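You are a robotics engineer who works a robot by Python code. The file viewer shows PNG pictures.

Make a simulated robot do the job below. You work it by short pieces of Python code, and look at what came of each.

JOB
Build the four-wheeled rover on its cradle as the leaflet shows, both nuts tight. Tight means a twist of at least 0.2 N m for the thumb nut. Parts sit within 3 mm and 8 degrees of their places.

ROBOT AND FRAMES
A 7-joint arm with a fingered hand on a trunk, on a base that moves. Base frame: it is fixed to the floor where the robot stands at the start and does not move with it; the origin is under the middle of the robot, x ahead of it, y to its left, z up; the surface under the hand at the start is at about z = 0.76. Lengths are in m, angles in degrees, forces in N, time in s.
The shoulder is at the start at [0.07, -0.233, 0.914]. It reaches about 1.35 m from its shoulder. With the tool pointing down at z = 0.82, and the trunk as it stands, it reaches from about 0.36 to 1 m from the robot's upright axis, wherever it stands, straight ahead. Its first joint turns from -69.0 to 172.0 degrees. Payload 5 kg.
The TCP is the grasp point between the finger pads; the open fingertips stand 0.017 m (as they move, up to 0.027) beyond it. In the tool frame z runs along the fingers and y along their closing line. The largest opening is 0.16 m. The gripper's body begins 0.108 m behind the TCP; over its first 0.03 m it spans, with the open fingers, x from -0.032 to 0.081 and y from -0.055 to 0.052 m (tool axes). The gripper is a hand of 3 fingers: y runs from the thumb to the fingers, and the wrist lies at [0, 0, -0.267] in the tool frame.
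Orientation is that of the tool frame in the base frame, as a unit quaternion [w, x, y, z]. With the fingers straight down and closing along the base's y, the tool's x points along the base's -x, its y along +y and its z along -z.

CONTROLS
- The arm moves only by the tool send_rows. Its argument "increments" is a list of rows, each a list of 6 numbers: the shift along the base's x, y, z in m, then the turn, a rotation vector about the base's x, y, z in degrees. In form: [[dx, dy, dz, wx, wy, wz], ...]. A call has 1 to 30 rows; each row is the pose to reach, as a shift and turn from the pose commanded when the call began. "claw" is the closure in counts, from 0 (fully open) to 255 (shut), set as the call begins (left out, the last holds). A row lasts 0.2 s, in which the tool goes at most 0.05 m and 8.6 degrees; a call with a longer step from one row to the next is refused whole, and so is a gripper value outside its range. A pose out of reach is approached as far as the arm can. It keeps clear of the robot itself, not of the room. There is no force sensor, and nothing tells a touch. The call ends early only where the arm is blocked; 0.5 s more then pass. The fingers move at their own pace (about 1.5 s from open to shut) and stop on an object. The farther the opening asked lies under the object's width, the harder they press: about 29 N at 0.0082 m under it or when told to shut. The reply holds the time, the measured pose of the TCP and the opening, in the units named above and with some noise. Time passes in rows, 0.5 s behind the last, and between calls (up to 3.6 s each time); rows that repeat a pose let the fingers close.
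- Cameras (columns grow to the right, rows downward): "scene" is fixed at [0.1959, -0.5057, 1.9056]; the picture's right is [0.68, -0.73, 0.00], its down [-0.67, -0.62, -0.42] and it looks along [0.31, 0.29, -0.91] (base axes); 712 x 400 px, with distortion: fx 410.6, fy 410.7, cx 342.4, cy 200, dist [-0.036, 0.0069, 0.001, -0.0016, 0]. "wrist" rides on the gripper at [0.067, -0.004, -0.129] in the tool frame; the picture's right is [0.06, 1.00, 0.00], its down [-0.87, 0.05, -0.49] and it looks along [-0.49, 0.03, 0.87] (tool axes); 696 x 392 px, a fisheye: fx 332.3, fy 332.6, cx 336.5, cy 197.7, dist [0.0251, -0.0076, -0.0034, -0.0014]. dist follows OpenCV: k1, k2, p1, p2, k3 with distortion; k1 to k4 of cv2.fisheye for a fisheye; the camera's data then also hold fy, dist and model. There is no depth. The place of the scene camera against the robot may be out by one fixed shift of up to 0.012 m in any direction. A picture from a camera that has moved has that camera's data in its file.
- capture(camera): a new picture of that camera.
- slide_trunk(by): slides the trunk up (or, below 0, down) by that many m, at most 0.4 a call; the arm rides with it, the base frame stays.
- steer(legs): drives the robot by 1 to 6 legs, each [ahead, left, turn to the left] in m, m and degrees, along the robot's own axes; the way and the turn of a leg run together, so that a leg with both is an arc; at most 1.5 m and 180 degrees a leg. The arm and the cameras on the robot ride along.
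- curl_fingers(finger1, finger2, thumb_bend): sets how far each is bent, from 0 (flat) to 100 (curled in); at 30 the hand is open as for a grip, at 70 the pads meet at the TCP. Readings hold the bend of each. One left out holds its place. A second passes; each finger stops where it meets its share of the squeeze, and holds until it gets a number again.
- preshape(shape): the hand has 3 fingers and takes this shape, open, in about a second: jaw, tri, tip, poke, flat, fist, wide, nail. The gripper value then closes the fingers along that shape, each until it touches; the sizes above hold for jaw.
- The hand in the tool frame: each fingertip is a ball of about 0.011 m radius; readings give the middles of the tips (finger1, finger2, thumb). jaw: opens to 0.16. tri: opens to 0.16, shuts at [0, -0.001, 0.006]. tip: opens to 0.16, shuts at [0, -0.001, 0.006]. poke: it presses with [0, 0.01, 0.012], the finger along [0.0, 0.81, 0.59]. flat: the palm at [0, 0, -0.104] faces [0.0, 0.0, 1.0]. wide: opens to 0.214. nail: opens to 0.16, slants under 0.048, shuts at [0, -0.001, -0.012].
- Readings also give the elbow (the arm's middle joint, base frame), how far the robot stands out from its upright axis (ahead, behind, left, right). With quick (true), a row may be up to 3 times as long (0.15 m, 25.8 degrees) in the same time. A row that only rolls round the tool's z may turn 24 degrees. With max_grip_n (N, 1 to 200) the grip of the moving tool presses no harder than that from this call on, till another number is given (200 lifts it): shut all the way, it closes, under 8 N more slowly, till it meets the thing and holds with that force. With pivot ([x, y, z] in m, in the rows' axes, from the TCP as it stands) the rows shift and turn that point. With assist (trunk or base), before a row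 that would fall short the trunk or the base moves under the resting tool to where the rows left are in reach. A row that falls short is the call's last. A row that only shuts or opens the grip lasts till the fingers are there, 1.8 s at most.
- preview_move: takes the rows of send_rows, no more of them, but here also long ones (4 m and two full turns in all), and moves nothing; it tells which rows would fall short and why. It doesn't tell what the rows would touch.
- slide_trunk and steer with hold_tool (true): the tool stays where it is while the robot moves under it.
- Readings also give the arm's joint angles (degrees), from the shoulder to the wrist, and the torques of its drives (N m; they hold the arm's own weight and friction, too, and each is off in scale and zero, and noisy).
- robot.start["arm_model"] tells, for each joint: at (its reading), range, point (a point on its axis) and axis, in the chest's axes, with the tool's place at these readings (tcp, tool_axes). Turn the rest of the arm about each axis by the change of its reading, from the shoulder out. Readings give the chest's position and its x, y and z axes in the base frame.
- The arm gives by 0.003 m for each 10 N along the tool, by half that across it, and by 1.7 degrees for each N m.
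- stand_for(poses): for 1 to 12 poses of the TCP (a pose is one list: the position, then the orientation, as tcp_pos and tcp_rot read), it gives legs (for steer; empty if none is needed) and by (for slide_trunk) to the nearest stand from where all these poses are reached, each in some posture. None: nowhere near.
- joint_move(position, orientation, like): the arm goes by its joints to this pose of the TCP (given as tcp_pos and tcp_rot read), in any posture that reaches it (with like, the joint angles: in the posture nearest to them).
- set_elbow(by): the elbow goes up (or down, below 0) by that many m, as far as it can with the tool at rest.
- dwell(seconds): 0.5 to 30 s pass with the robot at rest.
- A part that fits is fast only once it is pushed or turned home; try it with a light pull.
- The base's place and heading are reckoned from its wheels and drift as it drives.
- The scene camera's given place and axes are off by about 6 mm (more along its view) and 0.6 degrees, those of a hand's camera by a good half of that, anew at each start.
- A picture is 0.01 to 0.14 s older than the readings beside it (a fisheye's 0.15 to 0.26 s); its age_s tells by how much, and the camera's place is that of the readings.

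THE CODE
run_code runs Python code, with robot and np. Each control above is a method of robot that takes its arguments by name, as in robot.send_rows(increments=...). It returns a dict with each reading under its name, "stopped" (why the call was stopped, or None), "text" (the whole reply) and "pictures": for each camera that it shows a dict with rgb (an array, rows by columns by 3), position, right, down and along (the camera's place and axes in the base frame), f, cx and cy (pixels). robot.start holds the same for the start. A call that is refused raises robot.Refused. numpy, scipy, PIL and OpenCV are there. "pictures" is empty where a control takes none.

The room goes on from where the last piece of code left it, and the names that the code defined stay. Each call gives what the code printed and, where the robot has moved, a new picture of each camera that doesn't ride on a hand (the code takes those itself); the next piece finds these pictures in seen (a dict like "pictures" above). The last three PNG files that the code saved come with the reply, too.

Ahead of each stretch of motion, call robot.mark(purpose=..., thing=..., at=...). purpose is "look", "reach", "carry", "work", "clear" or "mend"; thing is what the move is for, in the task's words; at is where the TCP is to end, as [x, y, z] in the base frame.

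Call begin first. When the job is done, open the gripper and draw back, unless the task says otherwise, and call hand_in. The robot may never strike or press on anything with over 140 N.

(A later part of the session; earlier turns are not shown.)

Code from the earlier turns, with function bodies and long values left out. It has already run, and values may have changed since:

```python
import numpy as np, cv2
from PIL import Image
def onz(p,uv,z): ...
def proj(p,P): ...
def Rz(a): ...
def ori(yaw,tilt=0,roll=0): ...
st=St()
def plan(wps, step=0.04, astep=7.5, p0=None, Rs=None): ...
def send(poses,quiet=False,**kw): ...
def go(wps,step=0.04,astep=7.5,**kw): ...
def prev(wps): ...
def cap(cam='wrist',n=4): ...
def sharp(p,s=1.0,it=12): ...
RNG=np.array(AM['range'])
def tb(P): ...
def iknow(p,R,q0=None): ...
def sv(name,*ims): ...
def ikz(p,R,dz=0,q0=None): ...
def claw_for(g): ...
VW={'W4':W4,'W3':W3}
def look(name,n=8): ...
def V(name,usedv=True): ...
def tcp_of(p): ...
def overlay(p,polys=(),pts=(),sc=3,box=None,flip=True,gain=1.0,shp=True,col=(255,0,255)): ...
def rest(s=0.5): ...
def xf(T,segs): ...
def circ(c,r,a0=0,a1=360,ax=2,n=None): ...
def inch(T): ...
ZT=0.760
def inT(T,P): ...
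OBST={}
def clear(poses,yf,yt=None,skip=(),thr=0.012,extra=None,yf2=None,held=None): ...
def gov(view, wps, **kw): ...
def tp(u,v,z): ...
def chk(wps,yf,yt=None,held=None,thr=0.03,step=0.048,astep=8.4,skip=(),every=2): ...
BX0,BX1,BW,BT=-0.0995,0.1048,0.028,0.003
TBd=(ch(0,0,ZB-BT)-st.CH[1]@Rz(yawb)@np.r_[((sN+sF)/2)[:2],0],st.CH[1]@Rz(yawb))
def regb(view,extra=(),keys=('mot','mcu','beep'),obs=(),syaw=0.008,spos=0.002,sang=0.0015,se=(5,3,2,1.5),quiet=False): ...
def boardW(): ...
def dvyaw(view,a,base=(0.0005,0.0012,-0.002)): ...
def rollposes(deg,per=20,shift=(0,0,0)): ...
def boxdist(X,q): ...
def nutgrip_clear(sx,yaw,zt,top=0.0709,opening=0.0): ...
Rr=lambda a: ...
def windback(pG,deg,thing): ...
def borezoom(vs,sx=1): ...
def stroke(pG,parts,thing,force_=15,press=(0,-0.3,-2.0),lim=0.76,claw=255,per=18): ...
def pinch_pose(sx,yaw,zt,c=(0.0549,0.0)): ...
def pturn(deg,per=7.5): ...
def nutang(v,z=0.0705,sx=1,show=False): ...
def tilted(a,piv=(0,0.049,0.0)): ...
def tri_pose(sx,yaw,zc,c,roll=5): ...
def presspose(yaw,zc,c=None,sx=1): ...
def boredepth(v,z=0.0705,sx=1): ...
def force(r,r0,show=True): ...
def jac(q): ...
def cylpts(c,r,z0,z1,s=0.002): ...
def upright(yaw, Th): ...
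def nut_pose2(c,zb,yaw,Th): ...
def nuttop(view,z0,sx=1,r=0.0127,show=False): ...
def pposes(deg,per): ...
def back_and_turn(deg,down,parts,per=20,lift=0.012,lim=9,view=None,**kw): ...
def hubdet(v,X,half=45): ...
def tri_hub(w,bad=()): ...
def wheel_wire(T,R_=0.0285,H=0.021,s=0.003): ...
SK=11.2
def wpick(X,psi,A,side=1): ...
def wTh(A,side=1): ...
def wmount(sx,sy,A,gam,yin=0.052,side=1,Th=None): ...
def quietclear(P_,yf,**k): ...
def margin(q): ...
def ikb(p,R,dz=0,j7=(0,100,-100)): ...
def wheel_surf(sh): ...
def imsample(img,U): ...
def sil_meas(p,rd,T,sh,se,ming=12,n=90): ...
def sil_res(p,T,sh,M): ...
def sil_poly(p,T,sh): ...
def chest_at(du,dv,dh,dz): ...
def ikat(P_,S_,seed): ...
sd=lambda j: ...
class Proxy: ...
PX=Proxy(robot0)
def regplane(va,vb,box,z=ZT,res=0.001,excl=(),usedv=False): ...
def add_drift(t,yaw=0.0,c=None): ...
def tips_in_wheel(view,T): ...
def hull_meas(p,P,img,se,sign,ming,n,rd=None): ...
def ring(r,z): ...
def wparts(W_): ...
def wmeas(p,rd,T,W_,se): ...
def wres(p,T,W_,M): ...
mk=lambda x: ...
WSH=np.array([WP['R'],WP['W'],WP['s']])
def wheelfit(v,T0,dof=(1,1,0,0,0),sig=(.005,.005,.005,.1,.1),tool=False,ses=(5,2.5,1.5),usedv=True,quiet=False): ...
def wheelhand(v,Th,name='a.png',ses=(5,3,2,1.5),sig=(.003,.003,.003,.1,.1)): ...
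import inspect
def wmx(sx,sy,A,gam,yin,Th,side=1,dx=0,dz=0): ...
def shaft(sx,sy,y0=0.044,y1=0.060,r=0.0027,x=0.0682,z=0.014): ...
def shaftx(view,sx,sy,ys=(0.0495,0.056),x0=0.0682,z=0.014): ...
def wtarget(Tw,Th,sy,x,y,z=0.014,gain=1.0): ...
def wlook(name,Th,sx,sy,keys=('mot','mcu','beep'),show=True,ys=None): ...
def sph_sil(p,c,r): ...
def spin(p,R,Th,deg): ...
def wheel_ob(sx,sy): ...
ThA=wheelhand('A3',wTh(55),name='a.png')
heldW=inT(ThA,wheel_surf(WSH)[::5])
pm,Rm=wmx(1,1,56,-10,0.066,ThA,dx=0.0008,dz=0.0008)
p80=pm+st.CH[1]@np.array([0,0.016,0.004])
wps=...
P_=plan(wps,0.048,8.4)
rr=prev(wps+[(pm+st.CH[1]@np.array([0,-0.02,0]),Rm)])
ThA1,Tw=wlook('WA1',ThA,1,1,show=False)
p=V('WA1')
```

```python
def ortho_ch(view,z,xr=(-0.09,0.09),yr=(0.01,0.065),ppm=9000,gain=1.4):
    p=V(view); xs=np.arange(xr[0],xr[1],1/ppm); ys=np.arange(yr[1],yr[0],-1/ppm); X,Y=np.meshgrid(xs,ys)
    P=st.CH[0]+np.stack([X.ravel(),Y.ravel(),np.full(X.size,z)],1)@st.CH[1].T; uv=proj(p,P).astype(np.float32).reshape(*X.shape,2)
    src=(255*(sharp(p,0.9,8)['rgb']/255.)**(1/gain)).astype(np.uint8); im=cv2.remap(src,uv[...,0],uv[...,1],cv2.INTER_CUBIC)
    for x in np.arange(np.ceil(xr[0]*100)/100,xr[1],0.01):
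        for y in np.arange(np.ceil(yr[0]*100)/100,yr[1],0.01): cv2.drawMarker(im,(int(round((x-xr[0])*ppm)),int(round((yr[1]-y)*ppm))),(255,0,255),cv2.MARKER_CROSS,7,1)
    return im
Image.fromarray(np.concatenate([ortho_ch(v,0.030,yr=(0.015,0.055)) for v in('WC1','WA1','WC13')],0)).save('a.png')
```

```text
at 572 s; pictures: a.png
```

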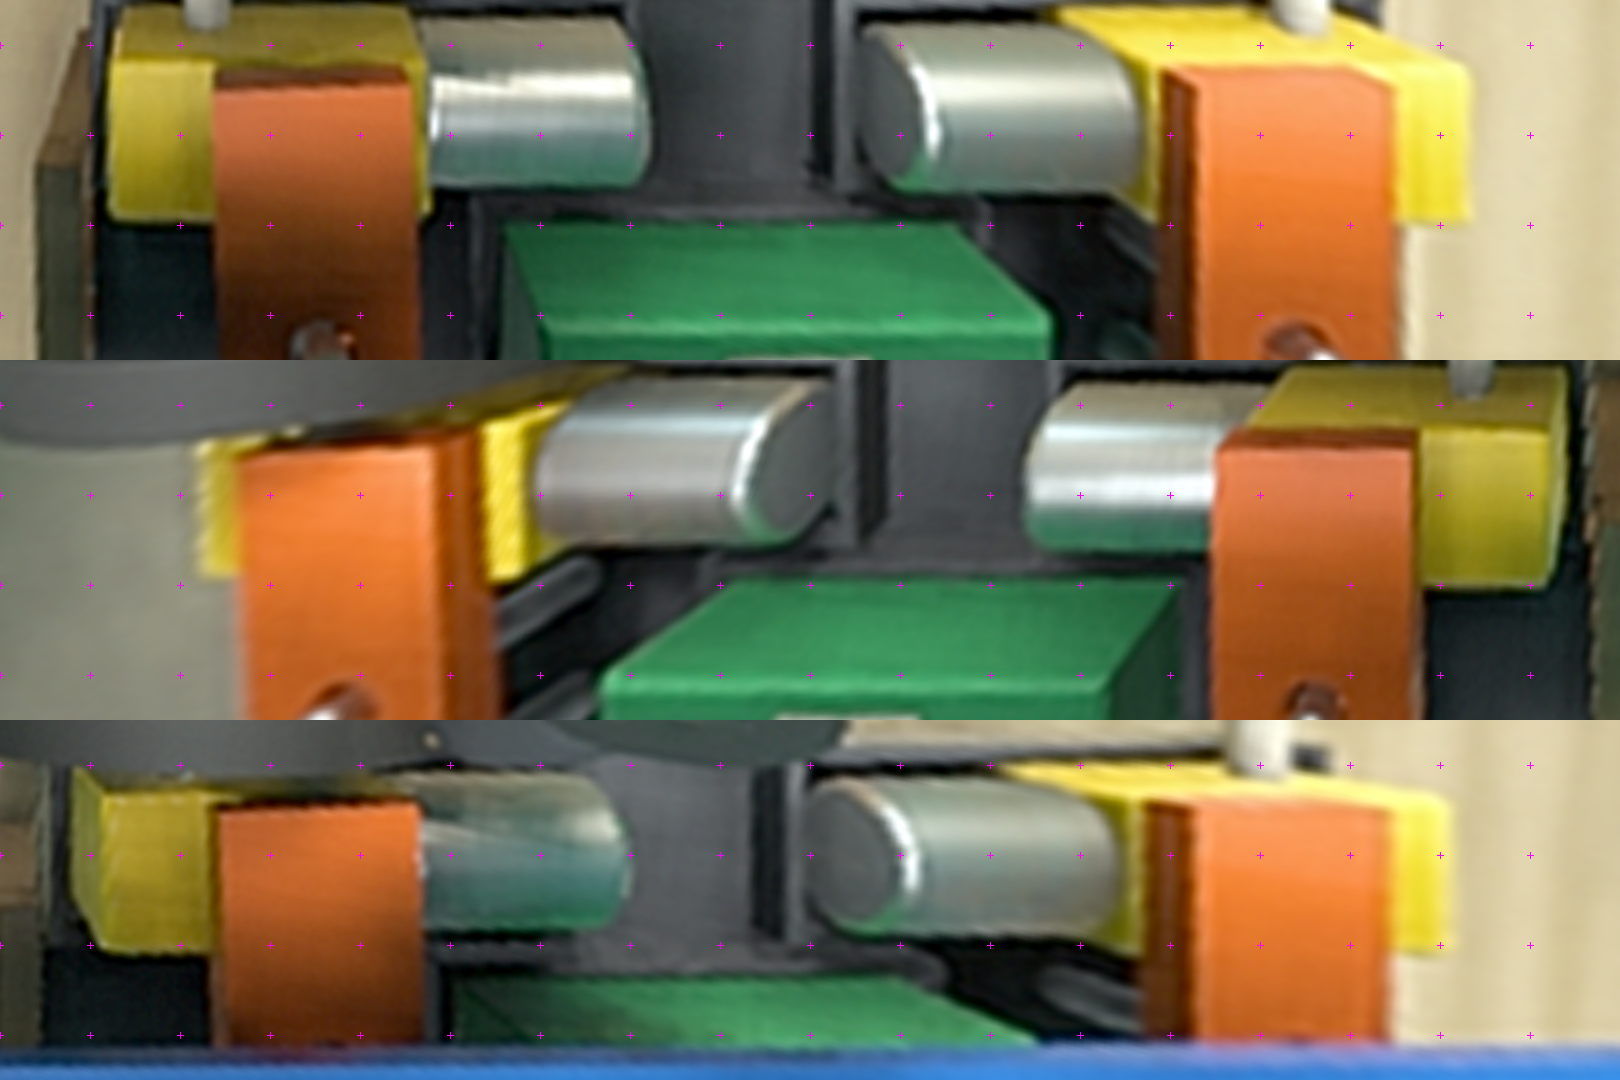

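```python
p=V('WA1'); print(np.round(st.CH[1].T@(p['position']-st.CH[0])*1000,1),np.round(st.CH[1].T@(V('WC1')['position']-st.CH[0])*1000,1),np.round(st.CH[1].T@(V('WC13')['position']-st.CH[0])*1000,1))
print(BX0,BX1,BW,BT,inch(TBd))
a=overlay(p,boardW(),sc=10,box=(235,0,295,40),gain=1.4); b=overlay(p,boardW(),sc=10,box=(560,0,650,55),gain=1.4)
sv('a.png',b,a)
p=V('WC1'); a=overlay(p,boardW(),sc=10,box=(0,0,60,110),gain=1.4); b=overlay(p,boardW(),sc=10,box=(380,0,440,40),gain=1.4)
sv('b.png',b,a)
```

```text
[ 97.  105.1 159.7] [-64.2 104.5 165.8] [-104.9   74.5  164.3]
-0.0995 0.1048 0.028 0.003 (array([ 0.3,  0. , 52.4]), array([0.  , 0.  , 0.08]))
at 572 s; pictures: a.png, b.png
```

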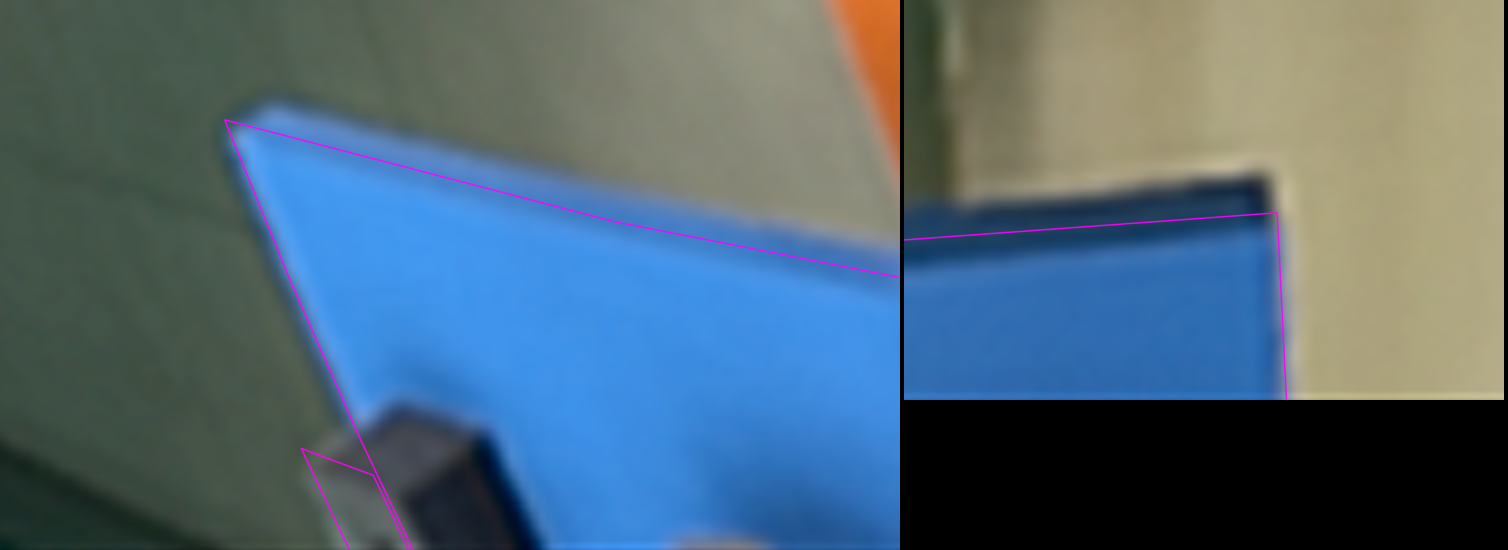

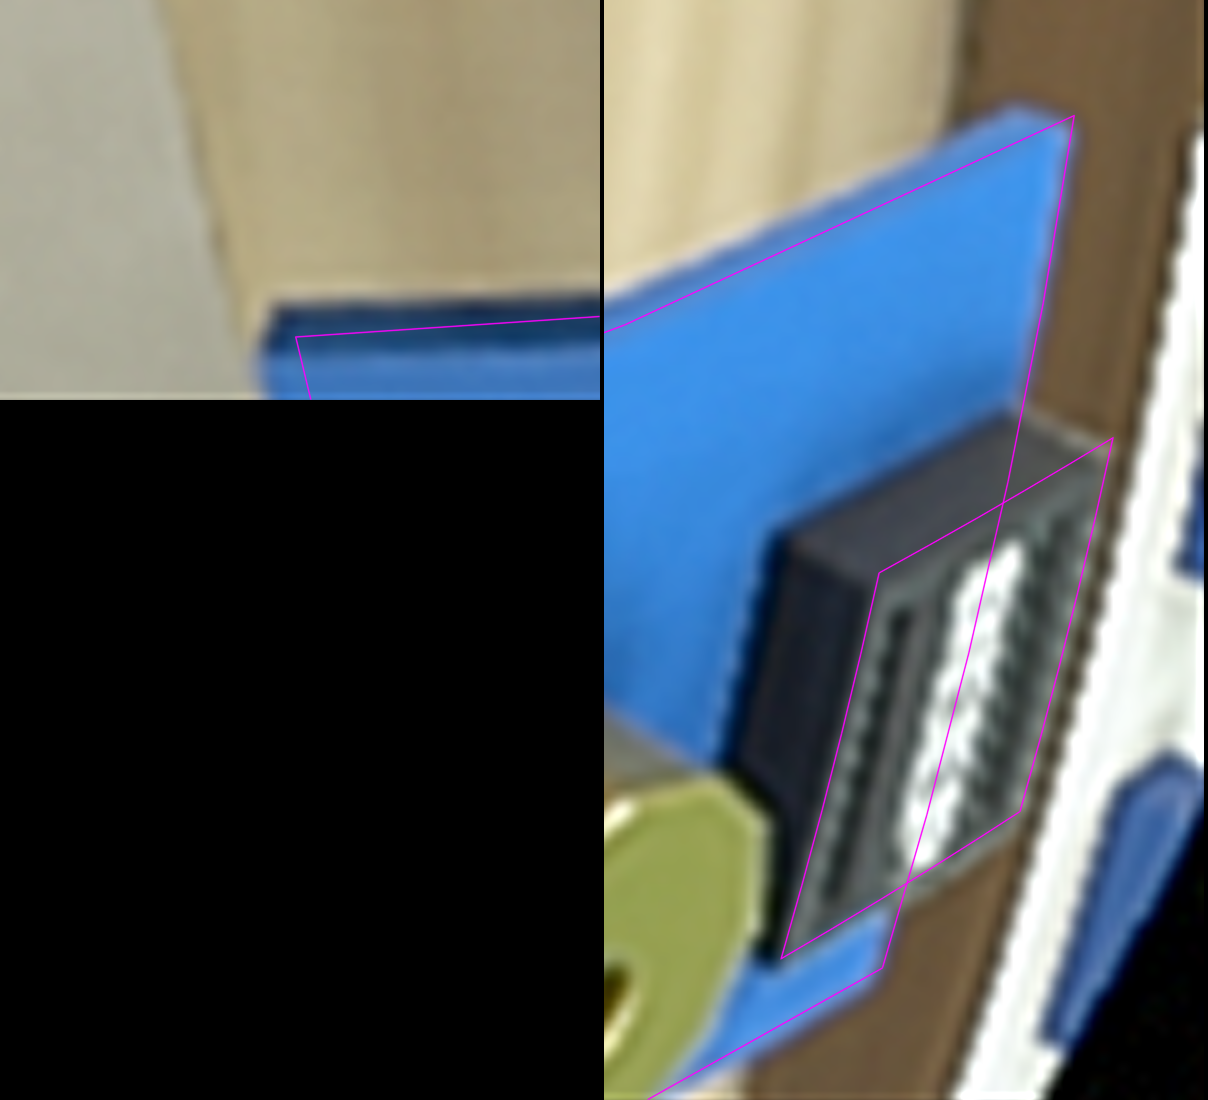

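```python
p1,R1=wtarget(Tw,ThA1,1,0.0707,0.0622,z=0.0147)
PX.mark(purpose='carry',thing='second wheel, onto the left rear shaft',at=p1.tolist())
gov('WA1',[(p1,R1,0.003)]); rest(); r0=dict(st.last)
ThA2,Tw=wlook('WA2',ThA1,1,1); shaftx('WA2',1,1,ys=(0.049,0.053),x0=0.070)
```

```text
t 572.4 tcp [0.407, 0.0657, 0.8176] err mm [ 2.2  0.6 -0.5] deg [0.1 0.  0.1] gap 0.045 stopped None
 wheel WA2 {'t': 39, 'h': 42, 'g': 37} med 0.18 d [-0.2  0.   0.   0.9  0.3] sd [0.43 0.11 0.09 2.47 2.66]
  centre in tool [10.1  3.3  6.5] A 55.5 skew 12.1
 regb WA2 n 155 / 195 med 0.16 dv [-0.2 -1.6 -2.3] [ 0.01 -0.03 -0.03 -0.8 ]
  wheel inner centre [71.3 62.5 14.7] axis [ 0.1 -0.1]
[[49.0, 70.6, 5.9], [50.0, 70.6, 5.6], [51.0, 70.6, 5.3], [52.0, 70.6, 5.3], [53.0, 71.0, 3.3]]
at 573 s; pictures: scene, a.png
```

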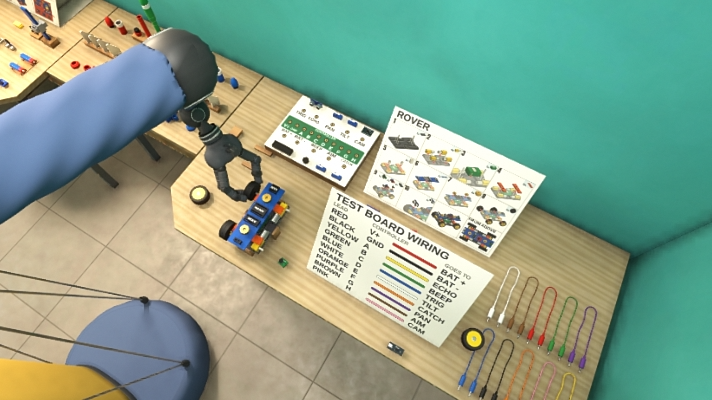

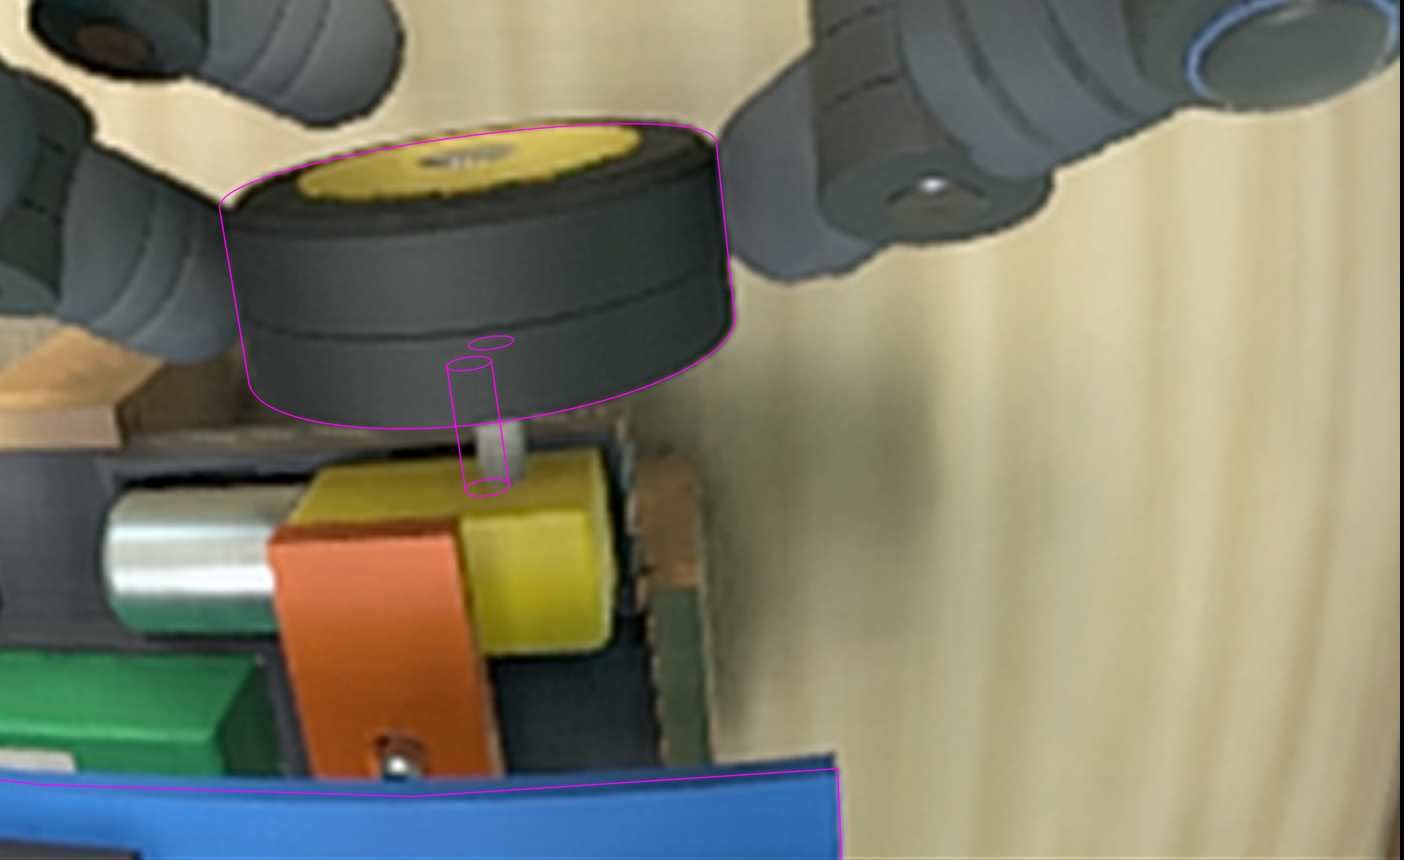

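```python
pt=st.p+st.CH[1]@np.array([-0.0006,-0.007,0])
PX.mark(purpose='work',thing='second wheel, pushed onto the left rear shaft',at=pt.tolist())
go([(st.p+st.CH[1]@np.array([-0.0006,-0.0015,0]),None),(pt,None,0.0015)]); rest(); force(st.last,r0)
ThA3,Tw=wlook('WA3',ThA2,1,1)
```

```text
t 574.1 tcp [0.4078, 0.0578, 0.817] err mm [ 2.1 -0.3 -1.1] deg [ 0.  -0.1  0.1] gap 0.045 stopped None
  F(chassis axes) [-0.2  0.1  0.4] resid [ 0.52  0.31 -0.11  0.41  0.03 -0.03  0.03]
 wheel WA3 {'t': 34, 'h': 43, 'g': 38} med 0.19 d [ 0.1 -0.  -0.  -0.  -0.5] sd [0.45 0.11 0.09 2.41 2.67]
  centre in tool [10.   3.3  6.6] A 55.4 skew 12.1
 regb WA3 n 132 / 213 med 0.25 dv [ 1.4 -0.1 -0.5] [ 0.   -0.01  0.   -0.01]
  wheel inner centre [69.9 58.5 15.8] axis [-0.8  0.1]
at 575 s; pictures: scene, a.png
```

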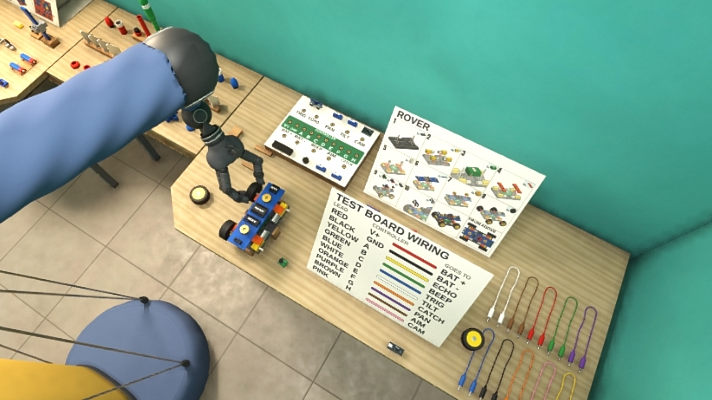

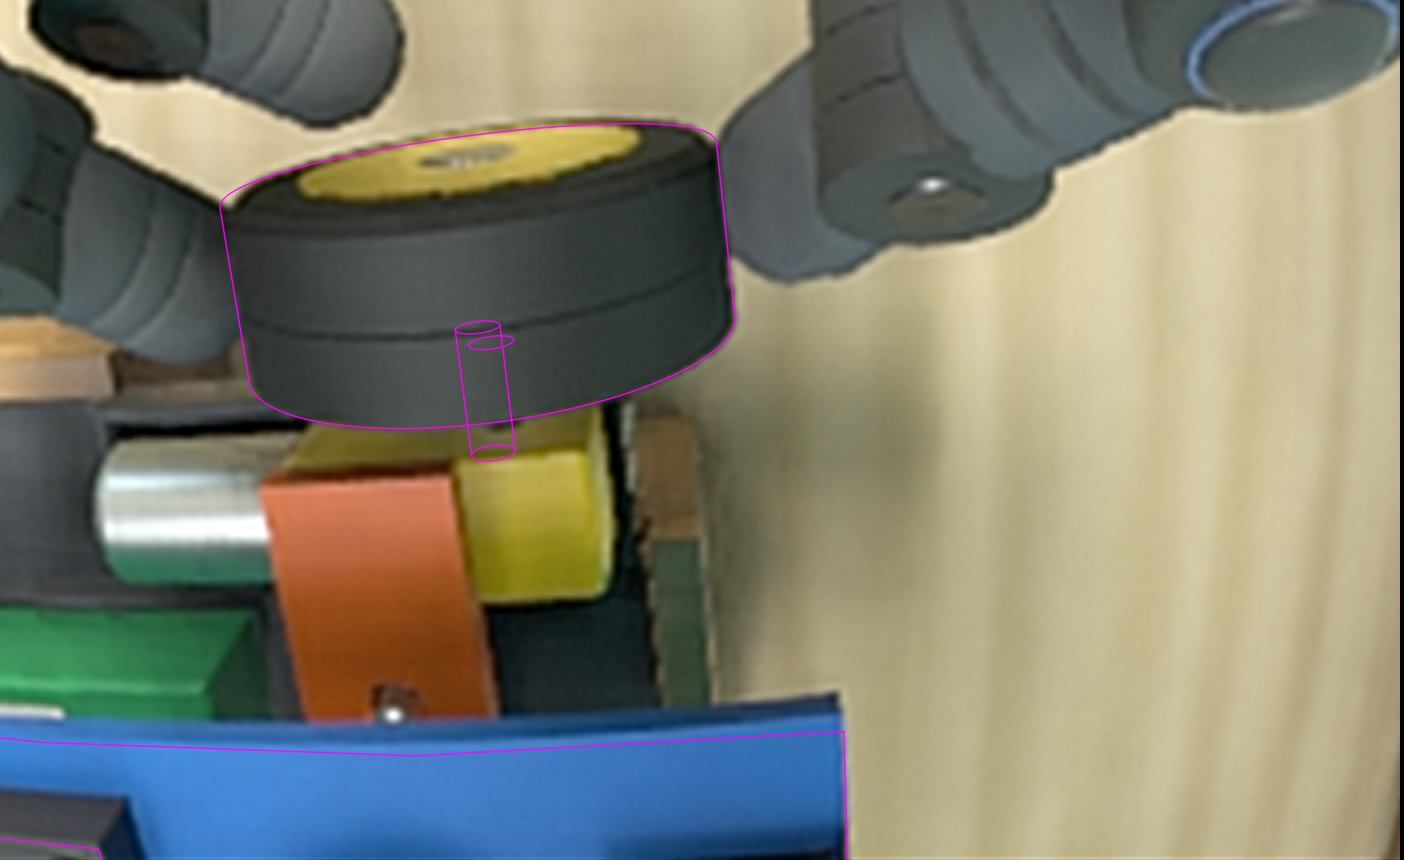

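```python
src=inspect.getsource(regb).replace("quiet=False):","quiet=False,x0=None):").replace("x=np.zeros(7)\n","x=np.zeros(7) if x0 is None else np.array(x0); xp=x.copy()\n").replace("rp(x),x/sg]","rp(x),(x-xp)/sg]").replace("st.dv[view]=DV(x);","st.dv[view]=DV(x);st.rx[view]=x;")
st.rx={}; exec(src,globals()); regb_src=src
def wlook(name,Th,sx,sy,keys=('mot','mcu','beep'),show=True,frm=None,box=(120,0,470,215)):
    if name not in VW: look(name)
    Th1=wheelhand(name,Th,name=None); t,Rv=tcp_of(V(name,False))
    regb(name,xf((t,Rv),[inT(Th1,wheel_surf(WSH))]),spos=0.003,keys=keys,x0=st.rx.get(frm))
    t,Rv=tcp_of(V(name)); Tw=(t+Rv@Th1[0],Rv@Th1[1]); print('  wheel inner centre',np.round(st.CH[1].T@(Tw[0]-st.CH[0])*1000,1),'axis',np.round(np.degrees(st.CH[1].T@Tw[1][:,2])[[0,2]],1))
    if show:
        p=V(name); sv('a.png',overlay(p,shaft(sx,sy)+boardW()+[sil_poly(p,Tw,WSH)]+xf(Tw,[circ((0,0,0),0.0027)]),sc=4,box=box,gain=1.4))
    return Th1,Tw
wlook('WA2',ThA2,1,1,show=False); wlook('WA3',ThA2,1,1,show=False,frm='WA2')
pt=st.p+st.CH[1]@np.array([0,-0.0095,0.0003])
PX.mark(purpose='work',thing='second wheel, pressed home',at=pt.tolist())
go([(pt,None,0.002)]); rest(); force(st.last,r0)
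ThA4,Tw=wlook('WA4',ThA2,1,1,frm='WA3')
```

```text
wheel WA2 {'t': 39, 'h': 42, 'g': 37} med 0.18 d [ 0.  -0.  -0.  -0.2 -0. ] sd [0.44 0.11 0.09 2.48 2.68]
  centre in tool [10.1  3.3  6.6] A 55.5 skew 12.1
 regb WA2 n 155 / 195 med 0.16 dv [-0.2 -1.6 -2.3] [ 0.01 -0.03 -0.03 -0.8 ]
  wheel inner centre [71.3 62.5 14.6] axis [ 0.  -0.1]
 wheel WA3 {'t': 34, 'h': 43, 'g': 38} med 0.19 d [ 0.1 -0.  -0.  -0.  -0.5] sd [0.45 0.11 0.09 2.41 2.67]
  centre in tool [10.   3.3  6.6] A 55.4 skew 12.1
 regb WA3 n 156 / 213 med 0.13 dv [-0.5 -2.8 -2.7] [ 0.01 -0.04 -0.03 -0.88]
  wheel inner centre [69.  54.8 13.5] axis [0.1 0.1]
t 575.9 tcp [0.4106, 0.0504, 0.8181] err mm [ 2.8  1.6 -0.3] deg [ 0.2  0.1 -0. ] gap 0.0451 stopped None
  F(chassis axes) [-2.2 -5.6  1.7] resid [ 0.34  0.47  0.08  0.54  0.02 -0.06 -0.05]
 wheel WA4 {'t': 54, 'h': 45, 'g': 39} med 0.22 d [ 0.3 -0.4  0.4 10.   6.2] sd [0.39 0.1  0.09 2.43 2.89]
  centre in tool [9.5 3.  6.6] A 55.8 skew 11.4
 regb WA4 n 168 / 253 med 0.13 dv [-0.4 -2.3 -3.3] [ 0.01 -0.05 -0.   -0.11]
  wheel inner centre [70.4 49.9 14.7] axis [-0.1 -0.3]
at 576 s; pictures: scene, a.png
```

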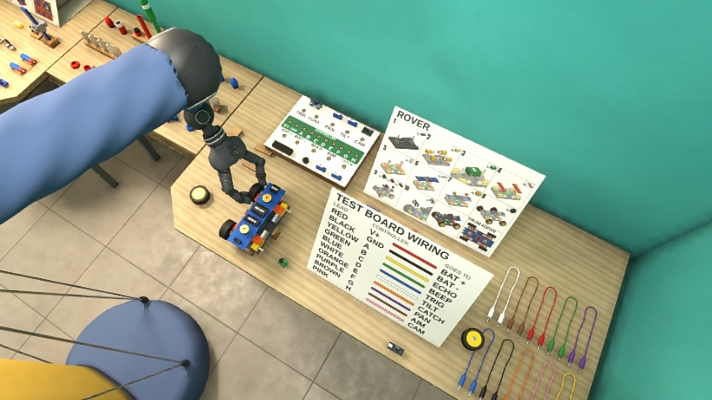

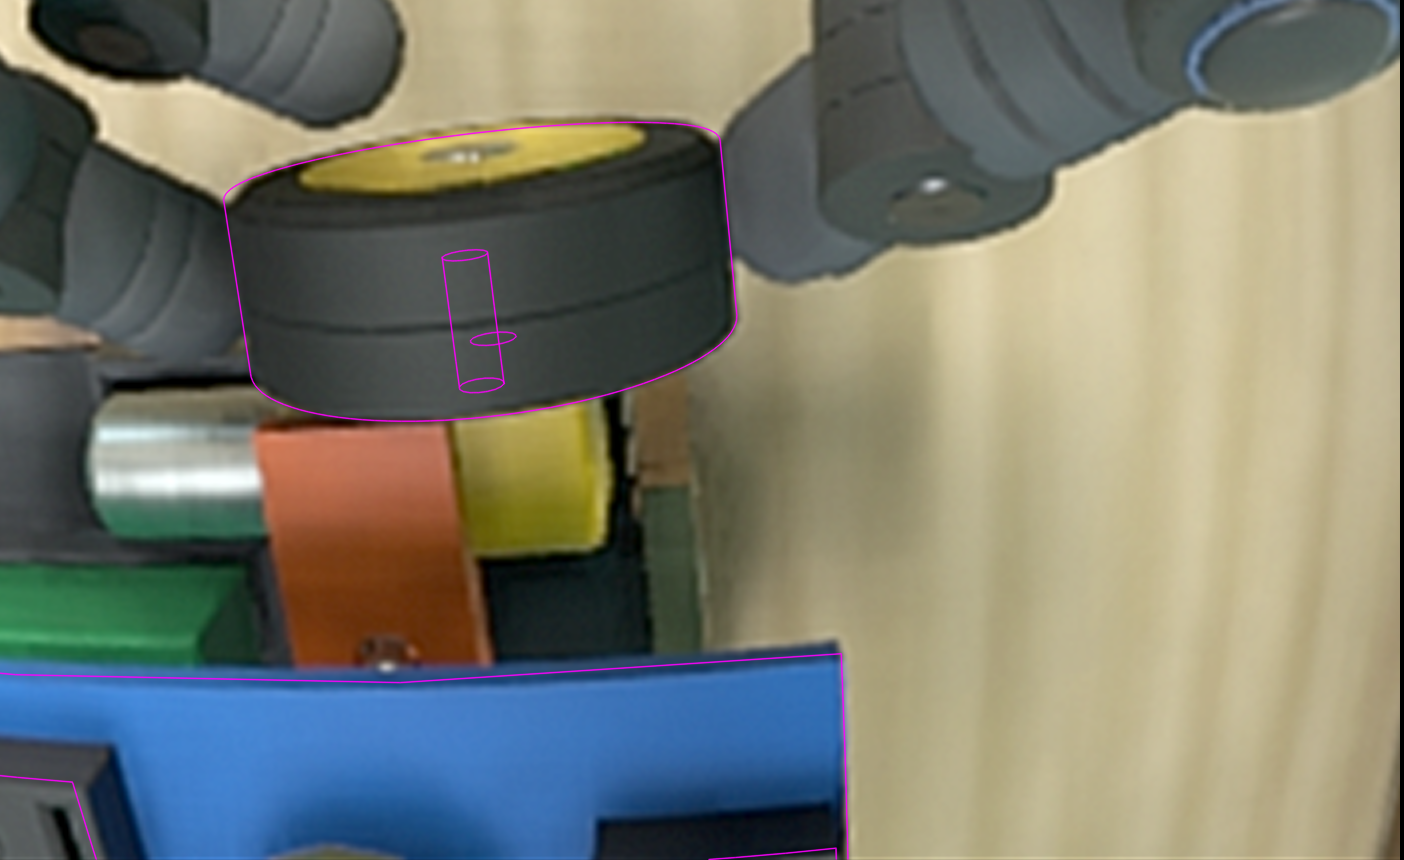

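```python
pH=st.p.copy()
go([(pH+st.CH[1]@np.array([0,-0.004,0.0]),None,0.002)]); rest(); force(st.last,r0)
ThA5,Tw=wlook('WA5',ThA4,1,1,show=False,frm='WA4')
pp=pH+st.CH[1]@np.array([0,0.0055,0.0])
PX.mark(purpose='work',thing='second wheel, light pull to check the fit',at=pp.tolist())
go([(pp,None,0.003)]); rest(); force(st.last,r0)
ThA6,Tw=wlook('WA6',ThA4,1,1,frm='WA5')
```

```text
t 577.3 tcp [0.4107, 0.0493, 0.8192] err mm [2.  4.4 0.8] deg [ 0.2 -0.1  0.1] gap 0.0452 stopped None
  F(chassis axes) [ -3.8 -10.1   1.6] resid [ 0.36  0.33  0.01  0.2   0.02 -0.    0.02]
 wheel WA5 {'t': 55, 'h': 40, 'g': 39} med 0.19 d [ 0.4 -0.9  1.  16.9 -9.7] sd [0.38 0.1  0.09 2.3  3.18]
  centre in tool [8.3 2.3 6.3] A 55.3 skew 10.2
 regb WA5 n 190 / 261 med 0.13 dv [ 0.5 -1.5 -2.4] [ 0.01 -0.06  0.03  0.65]
  wheel inner centre [70.1 50.5 15.5] axis [0.  0.2]
t 578.9 tcp [0.4082, 0.0516, 0.8181] err mm [ 1.6 -2.6 -0.3] deg [0.1 0.  0.1] gap 0.0447 stopped None
  F(chassis axes) [-1.1  4.4 -0.2] resid [ 0.75  0.33 -0.19  0.12  0.04  0.04  0.1 ]
 wheel WA6 {'t': 52, 'h': 45, 'g': 39} med 0.24 d [-0.1 -0.9 -0.4  5.8 -1.5] sd [0.4  0.11 0.09 2.37 2.89]
  centre in tool [9.7 2.  6.6] A 55.7 skew 11.0
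 regb WA6 n 154 / 249 med 0.26 dv [ 0.3 -0.5 -1.2] [ 0.02 -0.08  0.01  0.26]
  wheel inner centre [69.4 52.7 16. ] axis [-0.4 -0.5]
at 579 s; pictures: scene, a.png
```

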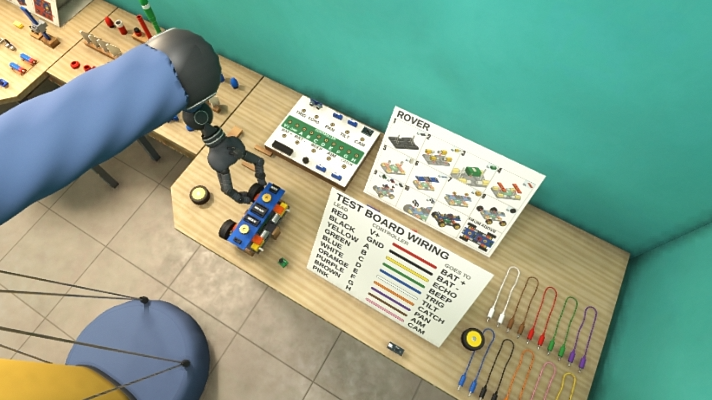

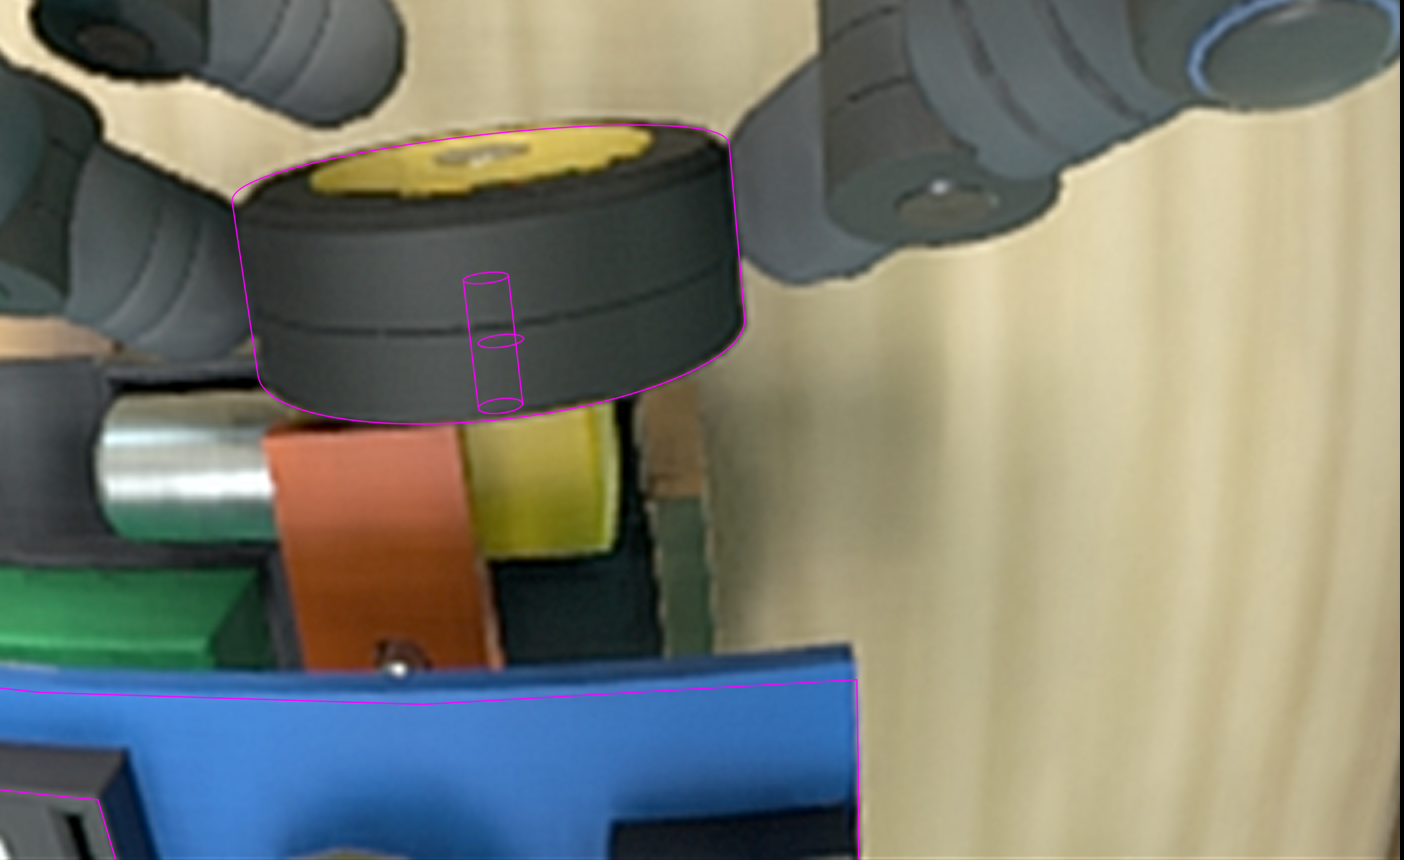

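```python
OBST['wRL']=wheel_ob(1,1)
XB=tp(0.3226,0.1197,ZT); HG=0.0148
def cl(poses,yf,yt,yf2=None,skip=(),held=None,n=4):
    import io,contextlib
    with contextlib.redirect_stdout(io.StringIO()): b=clear(poses,yf,yt,yf2=yf2,skip=skip,held=held)
    return [(k,round(float(v[0])*1000,1),str(v[1])) for k,v in sorted(b.items(),key=lambda kv:kv[1][0])[:n]]
for A in (58,61,65,68):
    Th=wTh(A)
    for gam in (15,22,30,38):
        pm,Rm=wmx(1,-1,A,gam,0.065,Th); ph_,_=wmx(1,-1,A,gam,0.051,Th)
        q,ok,ac=ikz(pm,Rm) if False else iknow(pm,Rm,[40,10,-90,90,0,-20,90])
        print(A,gam,q,ok,ac,cl((pm,Rm),.039,.034,.026,n=1),cl((ph_,Rm),.039,.034,.026,n=3))
```

```text
58 15 [ 44.  65. -79.  88. -35.  11. 112.] True 0.013 [('card', -19.5, 'palm')] [('card', -5.7, 'palm'), ('walls', 5.0, 'thtip'), ('cradle', 9.1, 'thtip')]
58 22 [ 41.  67. -80.  91. -26.  10. 109.] True 0.027 [('card', -17.6, 'palm')] [('card', -4.6, 'palm'), ('walls', 5.0, 'thtip'), ('cradle', 8.6, 'thtip')]
58 30 [ 38.  68. -81.  92. -16.   8. 105.] True 0.041 [('card', -10.2, 'palm')] [('card', 0.2, 'palm'), ('walls', 5.0, 'thtip'), ('cradle', 7.4, 'thmid')]
58 38 [ 35.  69. -82.  93.  -5.   8. 101.] True 0.051 [('card', -2.3, 'palm')] [('walls', 5.5, 'thtip'), ('card', 6.3, 'palm'), ('cradle', 7.1, 'thmid')]
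61 15 [ 44.  65. -79.  90. -36.   7. 113.] True 0.017 [('card', -13.7, 'palm')] [('card', 0.3, 'palm'), ('walls', 5.0, 'thtip'), ('cradle', 9.0, 'thtip')]
61 22 [ 41.  67. -80.  92. -27.   5. 110.] True 0.032 [('card', -10.6, 'palm')] [('card', 2.3, 'palm'), ('walls', 5.0, 'thtip'), ('cradle', 8.3, 'thtip')]
61 30 [ 38.  69. -81.  94. -16.   4. 105.] True 0.046 [('card', -3.5, 'palm')] [('walls', 5.0, 'thtip'), ('cradle', 6.4, 'thmid'), ('card', 7.3, 'palm')]
61 38 [ 35.  69. -82.  95.  -5.   3. 101.] True 0.057 [('card', 4.3, 'palm')] [('walls', 5.5, 'thtip'), ('cradle', 6.1, 'thmid'), ('motFR', 12.0, 'thtip')]
65 15 [ 44.  65. -79.  92. -37.   2. 114.] True 0.023 [('card', -5.1, 'palm')] [('walls', 4.9, 'thtip'), ('cradle', 8.8, 'thtip'), ('card', 8.8, 'palm')]
65 22 [ 42.  67. -80.  94. -28.  -1. 111.] True 0.038 [('card', -1.4, 'palm')] [('walls', 4.9, 'thtip'), ('cradle', 7.7, 'thtip'), ('motFR', 10.5, 'thtip')]
65 30 [ 38.  69. -81.  97. -17.  -2. 106.] True 0.053 [('card', 5.6, 'palm')] [('walls', 5.0, 'thtip'), ('cradle', 5.2, 'thmid'), ('motFR', 10.8, 'thtip')]
65 38 [ 35.  70. -82.  97.  -5.  -3. 101.] True 0.064 [('card', 12.8, 'f2prox')] [('cradle', 4.6, 'thmid'), ('walls', 5.5, 'thtip'), ('motFR', 12.0, 'thtip')]
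68 15 [ 45.  65. -79.  93. -38.  -2. 115.] True 0.028 [('card', 1.8, 'palm')] [('walls', 4.9, 'thtip'), ('cradle', 8.6, 'thtip'), ('motFR', 10.6, 'thtip')]
68 22 [ 42.  67. -80.  96. -29.  -5. 112.] True 0.043 [('card', 5.7, 'palm')] [('walls', 4.9, 'thtip'), ('cradle', 7.3, 'thtip'), ('motFR', 10.5, 'thtip')]
68 30 [ 39.  69. -81.  98. -17.  -7. 107.] True 0.058 [('card', 12.5, 'palm')] [('cradle', 4.3, 'thmid'), ('walls', 5.0, 'thtip'), ('motFR', 10.8, 'thtip')]
68 38 [ 35.  70. -82.  99.  -5.  -7. 101.] True 0.069 [('cradle', 16.9, 'thmid')] [('cradle', 3.4, 'thmid'), ('walls', 5.5, 'thtip'), ('motFR', 11.9, 'thtip')]
at 579 s; pictures: none, as the robot has not moved
```

```python
print(RNG)
for A in (70,78,85):
    Th=wTh(A,-1)
    for gam in (-10,0,12,22,30):
        pm,Rm=wmx(1,-1,A+1e-3,gam,0.065,Th,side=-1); ph_,_=wmx(1,-1,A+1e-3,gam,0.051,Th,side=-1)
        q,ok,ac=iknow(pm,Rm,[40,30,-90,90,0,-20,0])
        print(A,gam,q,ok,ac,cl((pm,Rm),.026,.034,.039,n=1),cl((ph_,Rm),.026,.034,.039,n=3))
```

```text
[[ -66.  170.]
 [ -23.  147.]
 [-147.  147.]
 [   2.  144.]
 [ -84.   84.]
 [-115.  115.]
 [-172.  172.]]
70 -10 [  68.   53. -104.   77.  -57.   16.  -75.] True -0.035 [('card', -25.2, 'neck')] [('card', -17.0, 'wrist'), ('walls', 9.0, 'f2tip'), ('motFR', 10.0, 'f2tip')]
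70 0 [ 64.  59. -99.  85. -49.   7. -77.] True -0.012 [('card', -5.2, 'neck')] [('walls', 5.9, 'f2tip'), ('card', 6.1, 'wrist'), ('motFR', 9.4, 'f2tip')]
70 12 [ 59.  64. -96.  93. -37.  -1. -81.] True 0.019 [('card', -14.9, 'cam')] [('card', -9.6, 'cam'), ('walls', 5.1, 'f2tip'), ('cradle', 6.8, 'f2tip')]
70 22 [ 55.  67. -96.  97. -24.  -6. -86.] True 0.042 [('card', -18.1, 'cam')] [('card', -16.8, 'cam'), ('walls', 5.1, 'f2tip'), ('cradle', 5.5, 'f2tip')]
70 30 [ 51.  69. -96.  99. -13.  -9. -92.] True 0.058 [('card', -8.6, 'cam')] [('card', -8.1, 'cam'), ('walls', 5.1, 'f2tip'), ('cradle', 5.5, 'f2mid')]
78 -10 [  70.   51. -106.   80.  -60.    9.  -72.] True -0.003 [('card', 4.4, 'wrist')] [('walls', 9.0, 'f2tip'), ('motFR', 10.1, 'f2tip'), ('barF', 12.8, 'f2tip')]
78 0 [  65.   57. -100.   88.  -53.   -1.  -73.] True 0.011 [('card', 2.8, 'cam')] [('walls', 5.9, 'f2tip'), ('card', 8.9, 'cam'), ('motFR', 9.4, 'f2tip')]
78 12 [ 60.  63. -97.  96. -41. -11. -77.] True 0.037 [('card', -16.4, 'cam')] [('card', -2.8, 'cam'), ('walls', 5.1, 'f2tip'), ('cradle', 6.4, 'f2tip')]
78 22 [ 55.  66. -96. 100. -28. -17. -83.] True 0.059 [('card', -6.7, 'cam')] [('card', 1.9, 'cam'), ('cradle', 4.2, 'f2tip'), ('walls', 5.1, 'f2tip')]
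78 30 [ 51.  68. -96. 102. -16. -21. -90.] True 0.074 [('card', 4.3, 'cam')] [('cradle', 3.0, 'f2mid'), ('walls', 5.2, 'f2tip'), ('card', 10.1, 'cam')]
85 -10 [  73.   49. -109.   82.  -62.    3.  -68.] True 0.025 [('walls', 21.4, 'f2tip')] [('walls', 9.0, 'f2tip'), ('motFR', 10.2, 'f2tip'), ('barF', 12.9, 'f2tip')]
85 0 [  67.   55. -102.   90.  -56.   -8.  -69.] True 0.035 [('card', 5.7, 'cam')] [('walls', 6.0, 'f2tip'), ('motFR', 9.5, 'f2tip'), ('cradle', 10.0, 'f2tip')]
85 12 [ 61.  61. -97.  97. -45. -19. -73.] True 0.057 [('card', -1.1, 'cam')] [('walls', 5.2, 'f2tip'), ('cradle', 5.9, 'f2tip'), ('motFR', 10.7, 'f2tip')]
85 22 [ 56.  64. -96. 102. -32. -27. -80.] True 0.076 [('card', 8.6, 'cam')] [('cradle', 2.9, 'f2tip'), ('walls', 5.2, 'f2tip'), ('motFR', 11.6, 'f2tip')]
85 30 [ 52.  66. -97. 105. -18. -31. -87.] True 0.09 [('cradle', 14.7, 'f2mid')] [('cradle', 0.7, 'f2mid'), ('walls', 5.3, 'f2tip'), ('motFR', 12.0, 'f2tip')]
at 579 s; pictures: none, as the robot has not moved
```

```python
for psi in (15,25,35):
    pk,Rk=wpick(XB,psi,65); print(psi,iknow(pk,Rk,[51,37,-121,99,49,-65,-3]),cl((pk,Rk),0.0446,0.0456,skip=('whB','table')), 'cam corner',np.round(tb(pk+Rk@np.array([.081,-.004,-.108])),3),np.round(tb(pk+Rk@np.array([.081,-.004,-.138])),3),'wrist',np.round(tb(pk+Rk@np.array([0,0,-.267])),3))
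pk,Rk=wpick(XB,25,65); fw=Rk[:,2]*[1,1,0]; fw/=np.linalg.norm(fw); ph=pk-0.022*fw+[0,0,0.026]
pR=st.p+st.CH[1]@np.array([0,-0.0025,0])
wps=[(pR+st.CH[1]@np.array([0,0.02,0.006]),st.R),(tp(0.37,0.05,0.84),ori(72,0)@Rz(SK)),(tp(0.32,0.095,0.835),ori(45,35)@Rz(SK)),(ph,Rk)]
P_=chk(wps+[(pk,Rk)],0.0446,0.0456)
print(len(P_))
```

```text
15 (array([  7.,  34., -76., 102.,  60., -32., -52.]), np.True_, np.float64(0.202)) [('wFL', 62.0, 'thprox'), ('motNL', 77.5, 'thprox'), ('walls', 85.5, 'thprox'), ('cradle', 91.8, 'thprox')] cam corner [0.189 0.12  0.756] [0.161 0.118 0.769] wrist [0.079 0.101 0.896]
25 (array([ 19.,  41., -91., 103.,  56., -31., -42.]), np.True_, np.float64(0.257)) [('wFL', 53.6, 'thprox'), ('motNL', 70.4, 'thprox'), ('walls', 77.1, 'thprox'), ('cradle', 78.5, 'thprox')] cam corner [0.191 0.097 0.756] [0.164 0.09  0.769] wrist [0.086 0.059 0.896]
35 (array([ 26.,  45., -99., 103.,  49., -26., -35.]), np.True_, np.float64(0.3)) [('wFL', 46.5, 'palm'), ('motNL', 66.2, 'thprox'), ('cradle', 67.8, 'thprox'), ('walls', 71.2, 'thprox')] cam corner [0.197 0.074 0.756] [0.172 0.063 0.769] wrist [0.1   0.019 0.896]
  clear: {'whB': (4.8, 'f1tip', 18), 'wRL': (10.3, 'thtip', 1), 'table': (-1.1, 'cam', 18)} of 19
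  arm (0.226, True, -48, -26) ok True J7 [-8, 1, 9, 14, 14, 9, -4, -28, -44, -47, -48]
every row is in reach
fingertips at the last pose, as now bent (base frame): [[0.281, 0.21, 0.774], [0.298, 0.197, 0.799], [0.312, 0.143, 0.775]]
19
at 579 s; pictures: scene
```

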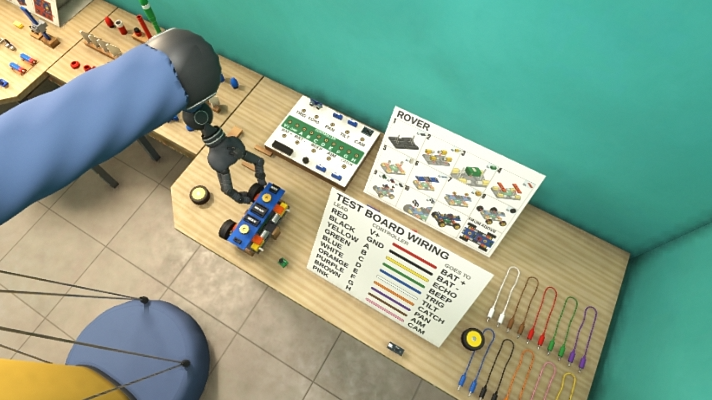

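```python
PX.mark(purpose='clear',thing='wheel on the left rear shaft',at=wps[0][0].tolist())
send([(pR,st.R.copy())]*2,claw=claw_for(0.070),quiet=True)
PX.mark(purpose='reach',thing='third wheel',at=ph.tolist())
go(wps); rest(); look('B7'); print(st.last['joint angles'],st.last['fingertips'])
TB=(XB.copy(),np.eye(3)); TB=wheelfit('B7',TB,dof=(1,1,1,0,0),sig=(.005,.005,.002,.1,.1),ses=(8,5,2.5,1.5)); print(tb(TB[0]))
p=V('B7'); sv('a.png',overlay(p,[sil_poly(p,TB,WSH),np.array([tp(0.212,v,ZT) for v in np.linspace(-0.1,0.2,10)])]+boardW(),sc=2,gain=1.4))
```

```text
t 585.2 tcp [0.2752, 0.1692, 0.8092] err mm [ 2.8  1.4 -0.3] deg [-0.1 -0.1  0. ] gap 0.0696 stopped None
[37.5, 39.3, -119.1, 106.6, 73.2, -40.2, -38.7] [[0.0149, 0.0454, 0.0058], [-0.015, 0.0447, 0.0056], [0.0007, -0.0474, 0.0048]]
 wheel B7 {'t': 74, 'h': 70, 'g': 40} med 0.11 d [-2.   0.3  0.7] sd [0.2  0.1  0.06]
[0.32065342 0.12037526 0.76073236]
at 586 s; pictures: scene, a.png
```

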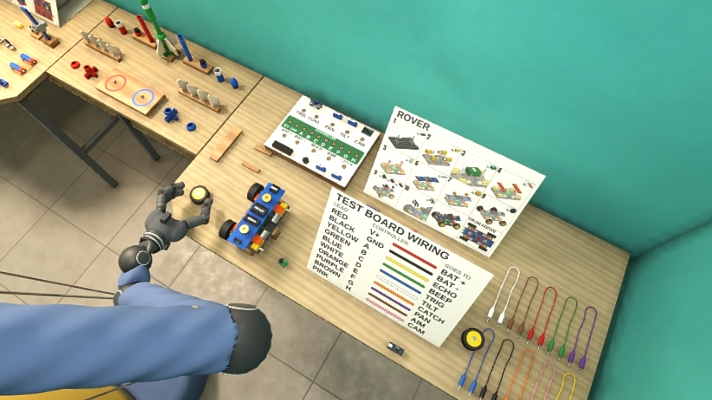

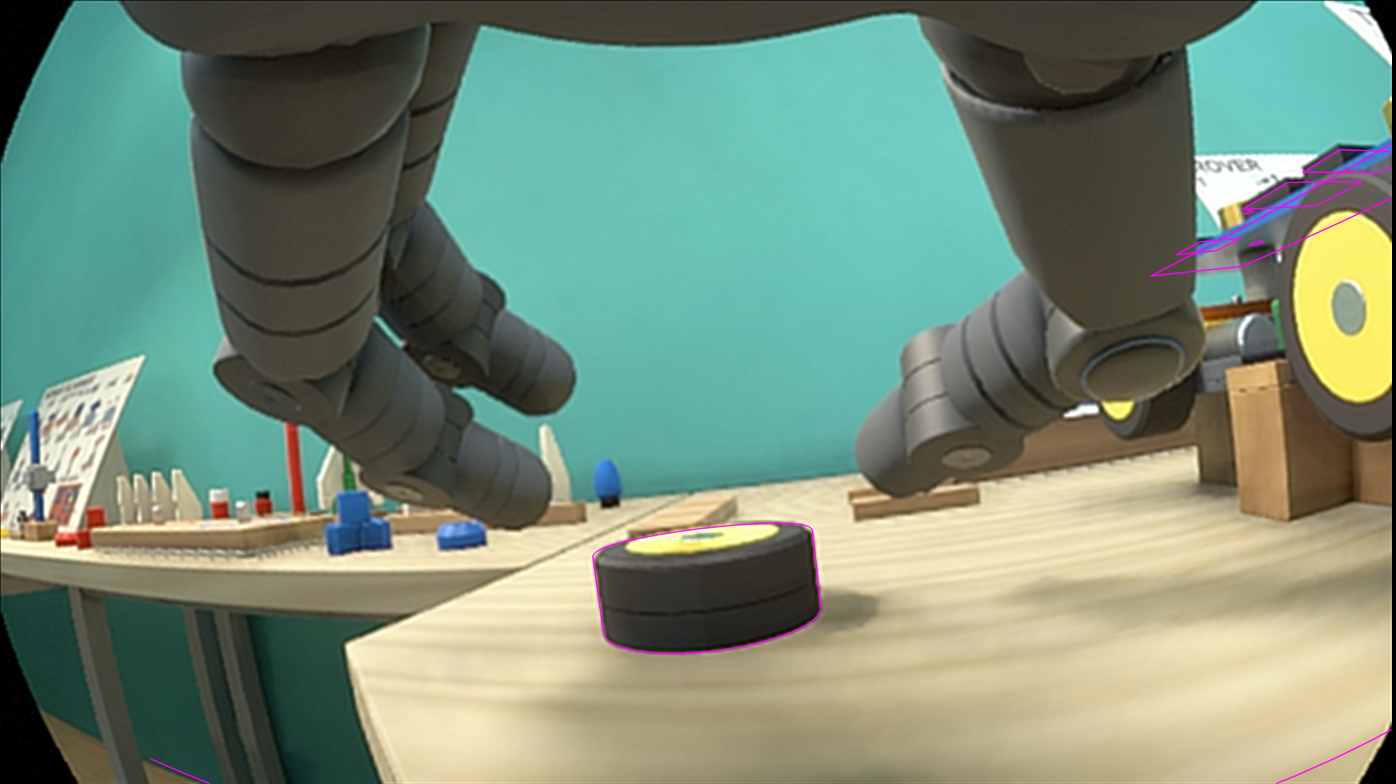

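```python
def edge_u(view,pts,sc=2):
    p=V(view); out=[]
    for x,y in pts:
        uv=np.array([696-x/sc-0.5,392-y/sc-0.5]); out.append(np.round(tb(onz(p,uv,ZT))[:2],4).tolist())
    print(view,out)
edge_u('WC1',[(515,550),(535,650),(552,750)])
edge_u('WA1',[(252,280),(265,450),(285,590)],2.4)
edge_u('B7',[(346,645),(362,710),(383,780)])
c=cap('scene',4); sv('a.png',overlay(c,[np.array([tp(0.212,v,ZT) for v in np.linspace(-0.4,0.2,10)])],sc=6,box=(140,140,330,330),flip=False))
```

```text
WC1 [[0.2045, -0.0596], [0.2061, -0.0959], [0.2055, -0.137]]
WA1 [[0.2091, 0.0723], [0.2094, 0.0131], [0.2082, -0.0354]]
B7 [[0.296, 0.2227], [0.2525, 0.179], [0.2268, 0.153]]
at 586 s; pictures: a.png
```

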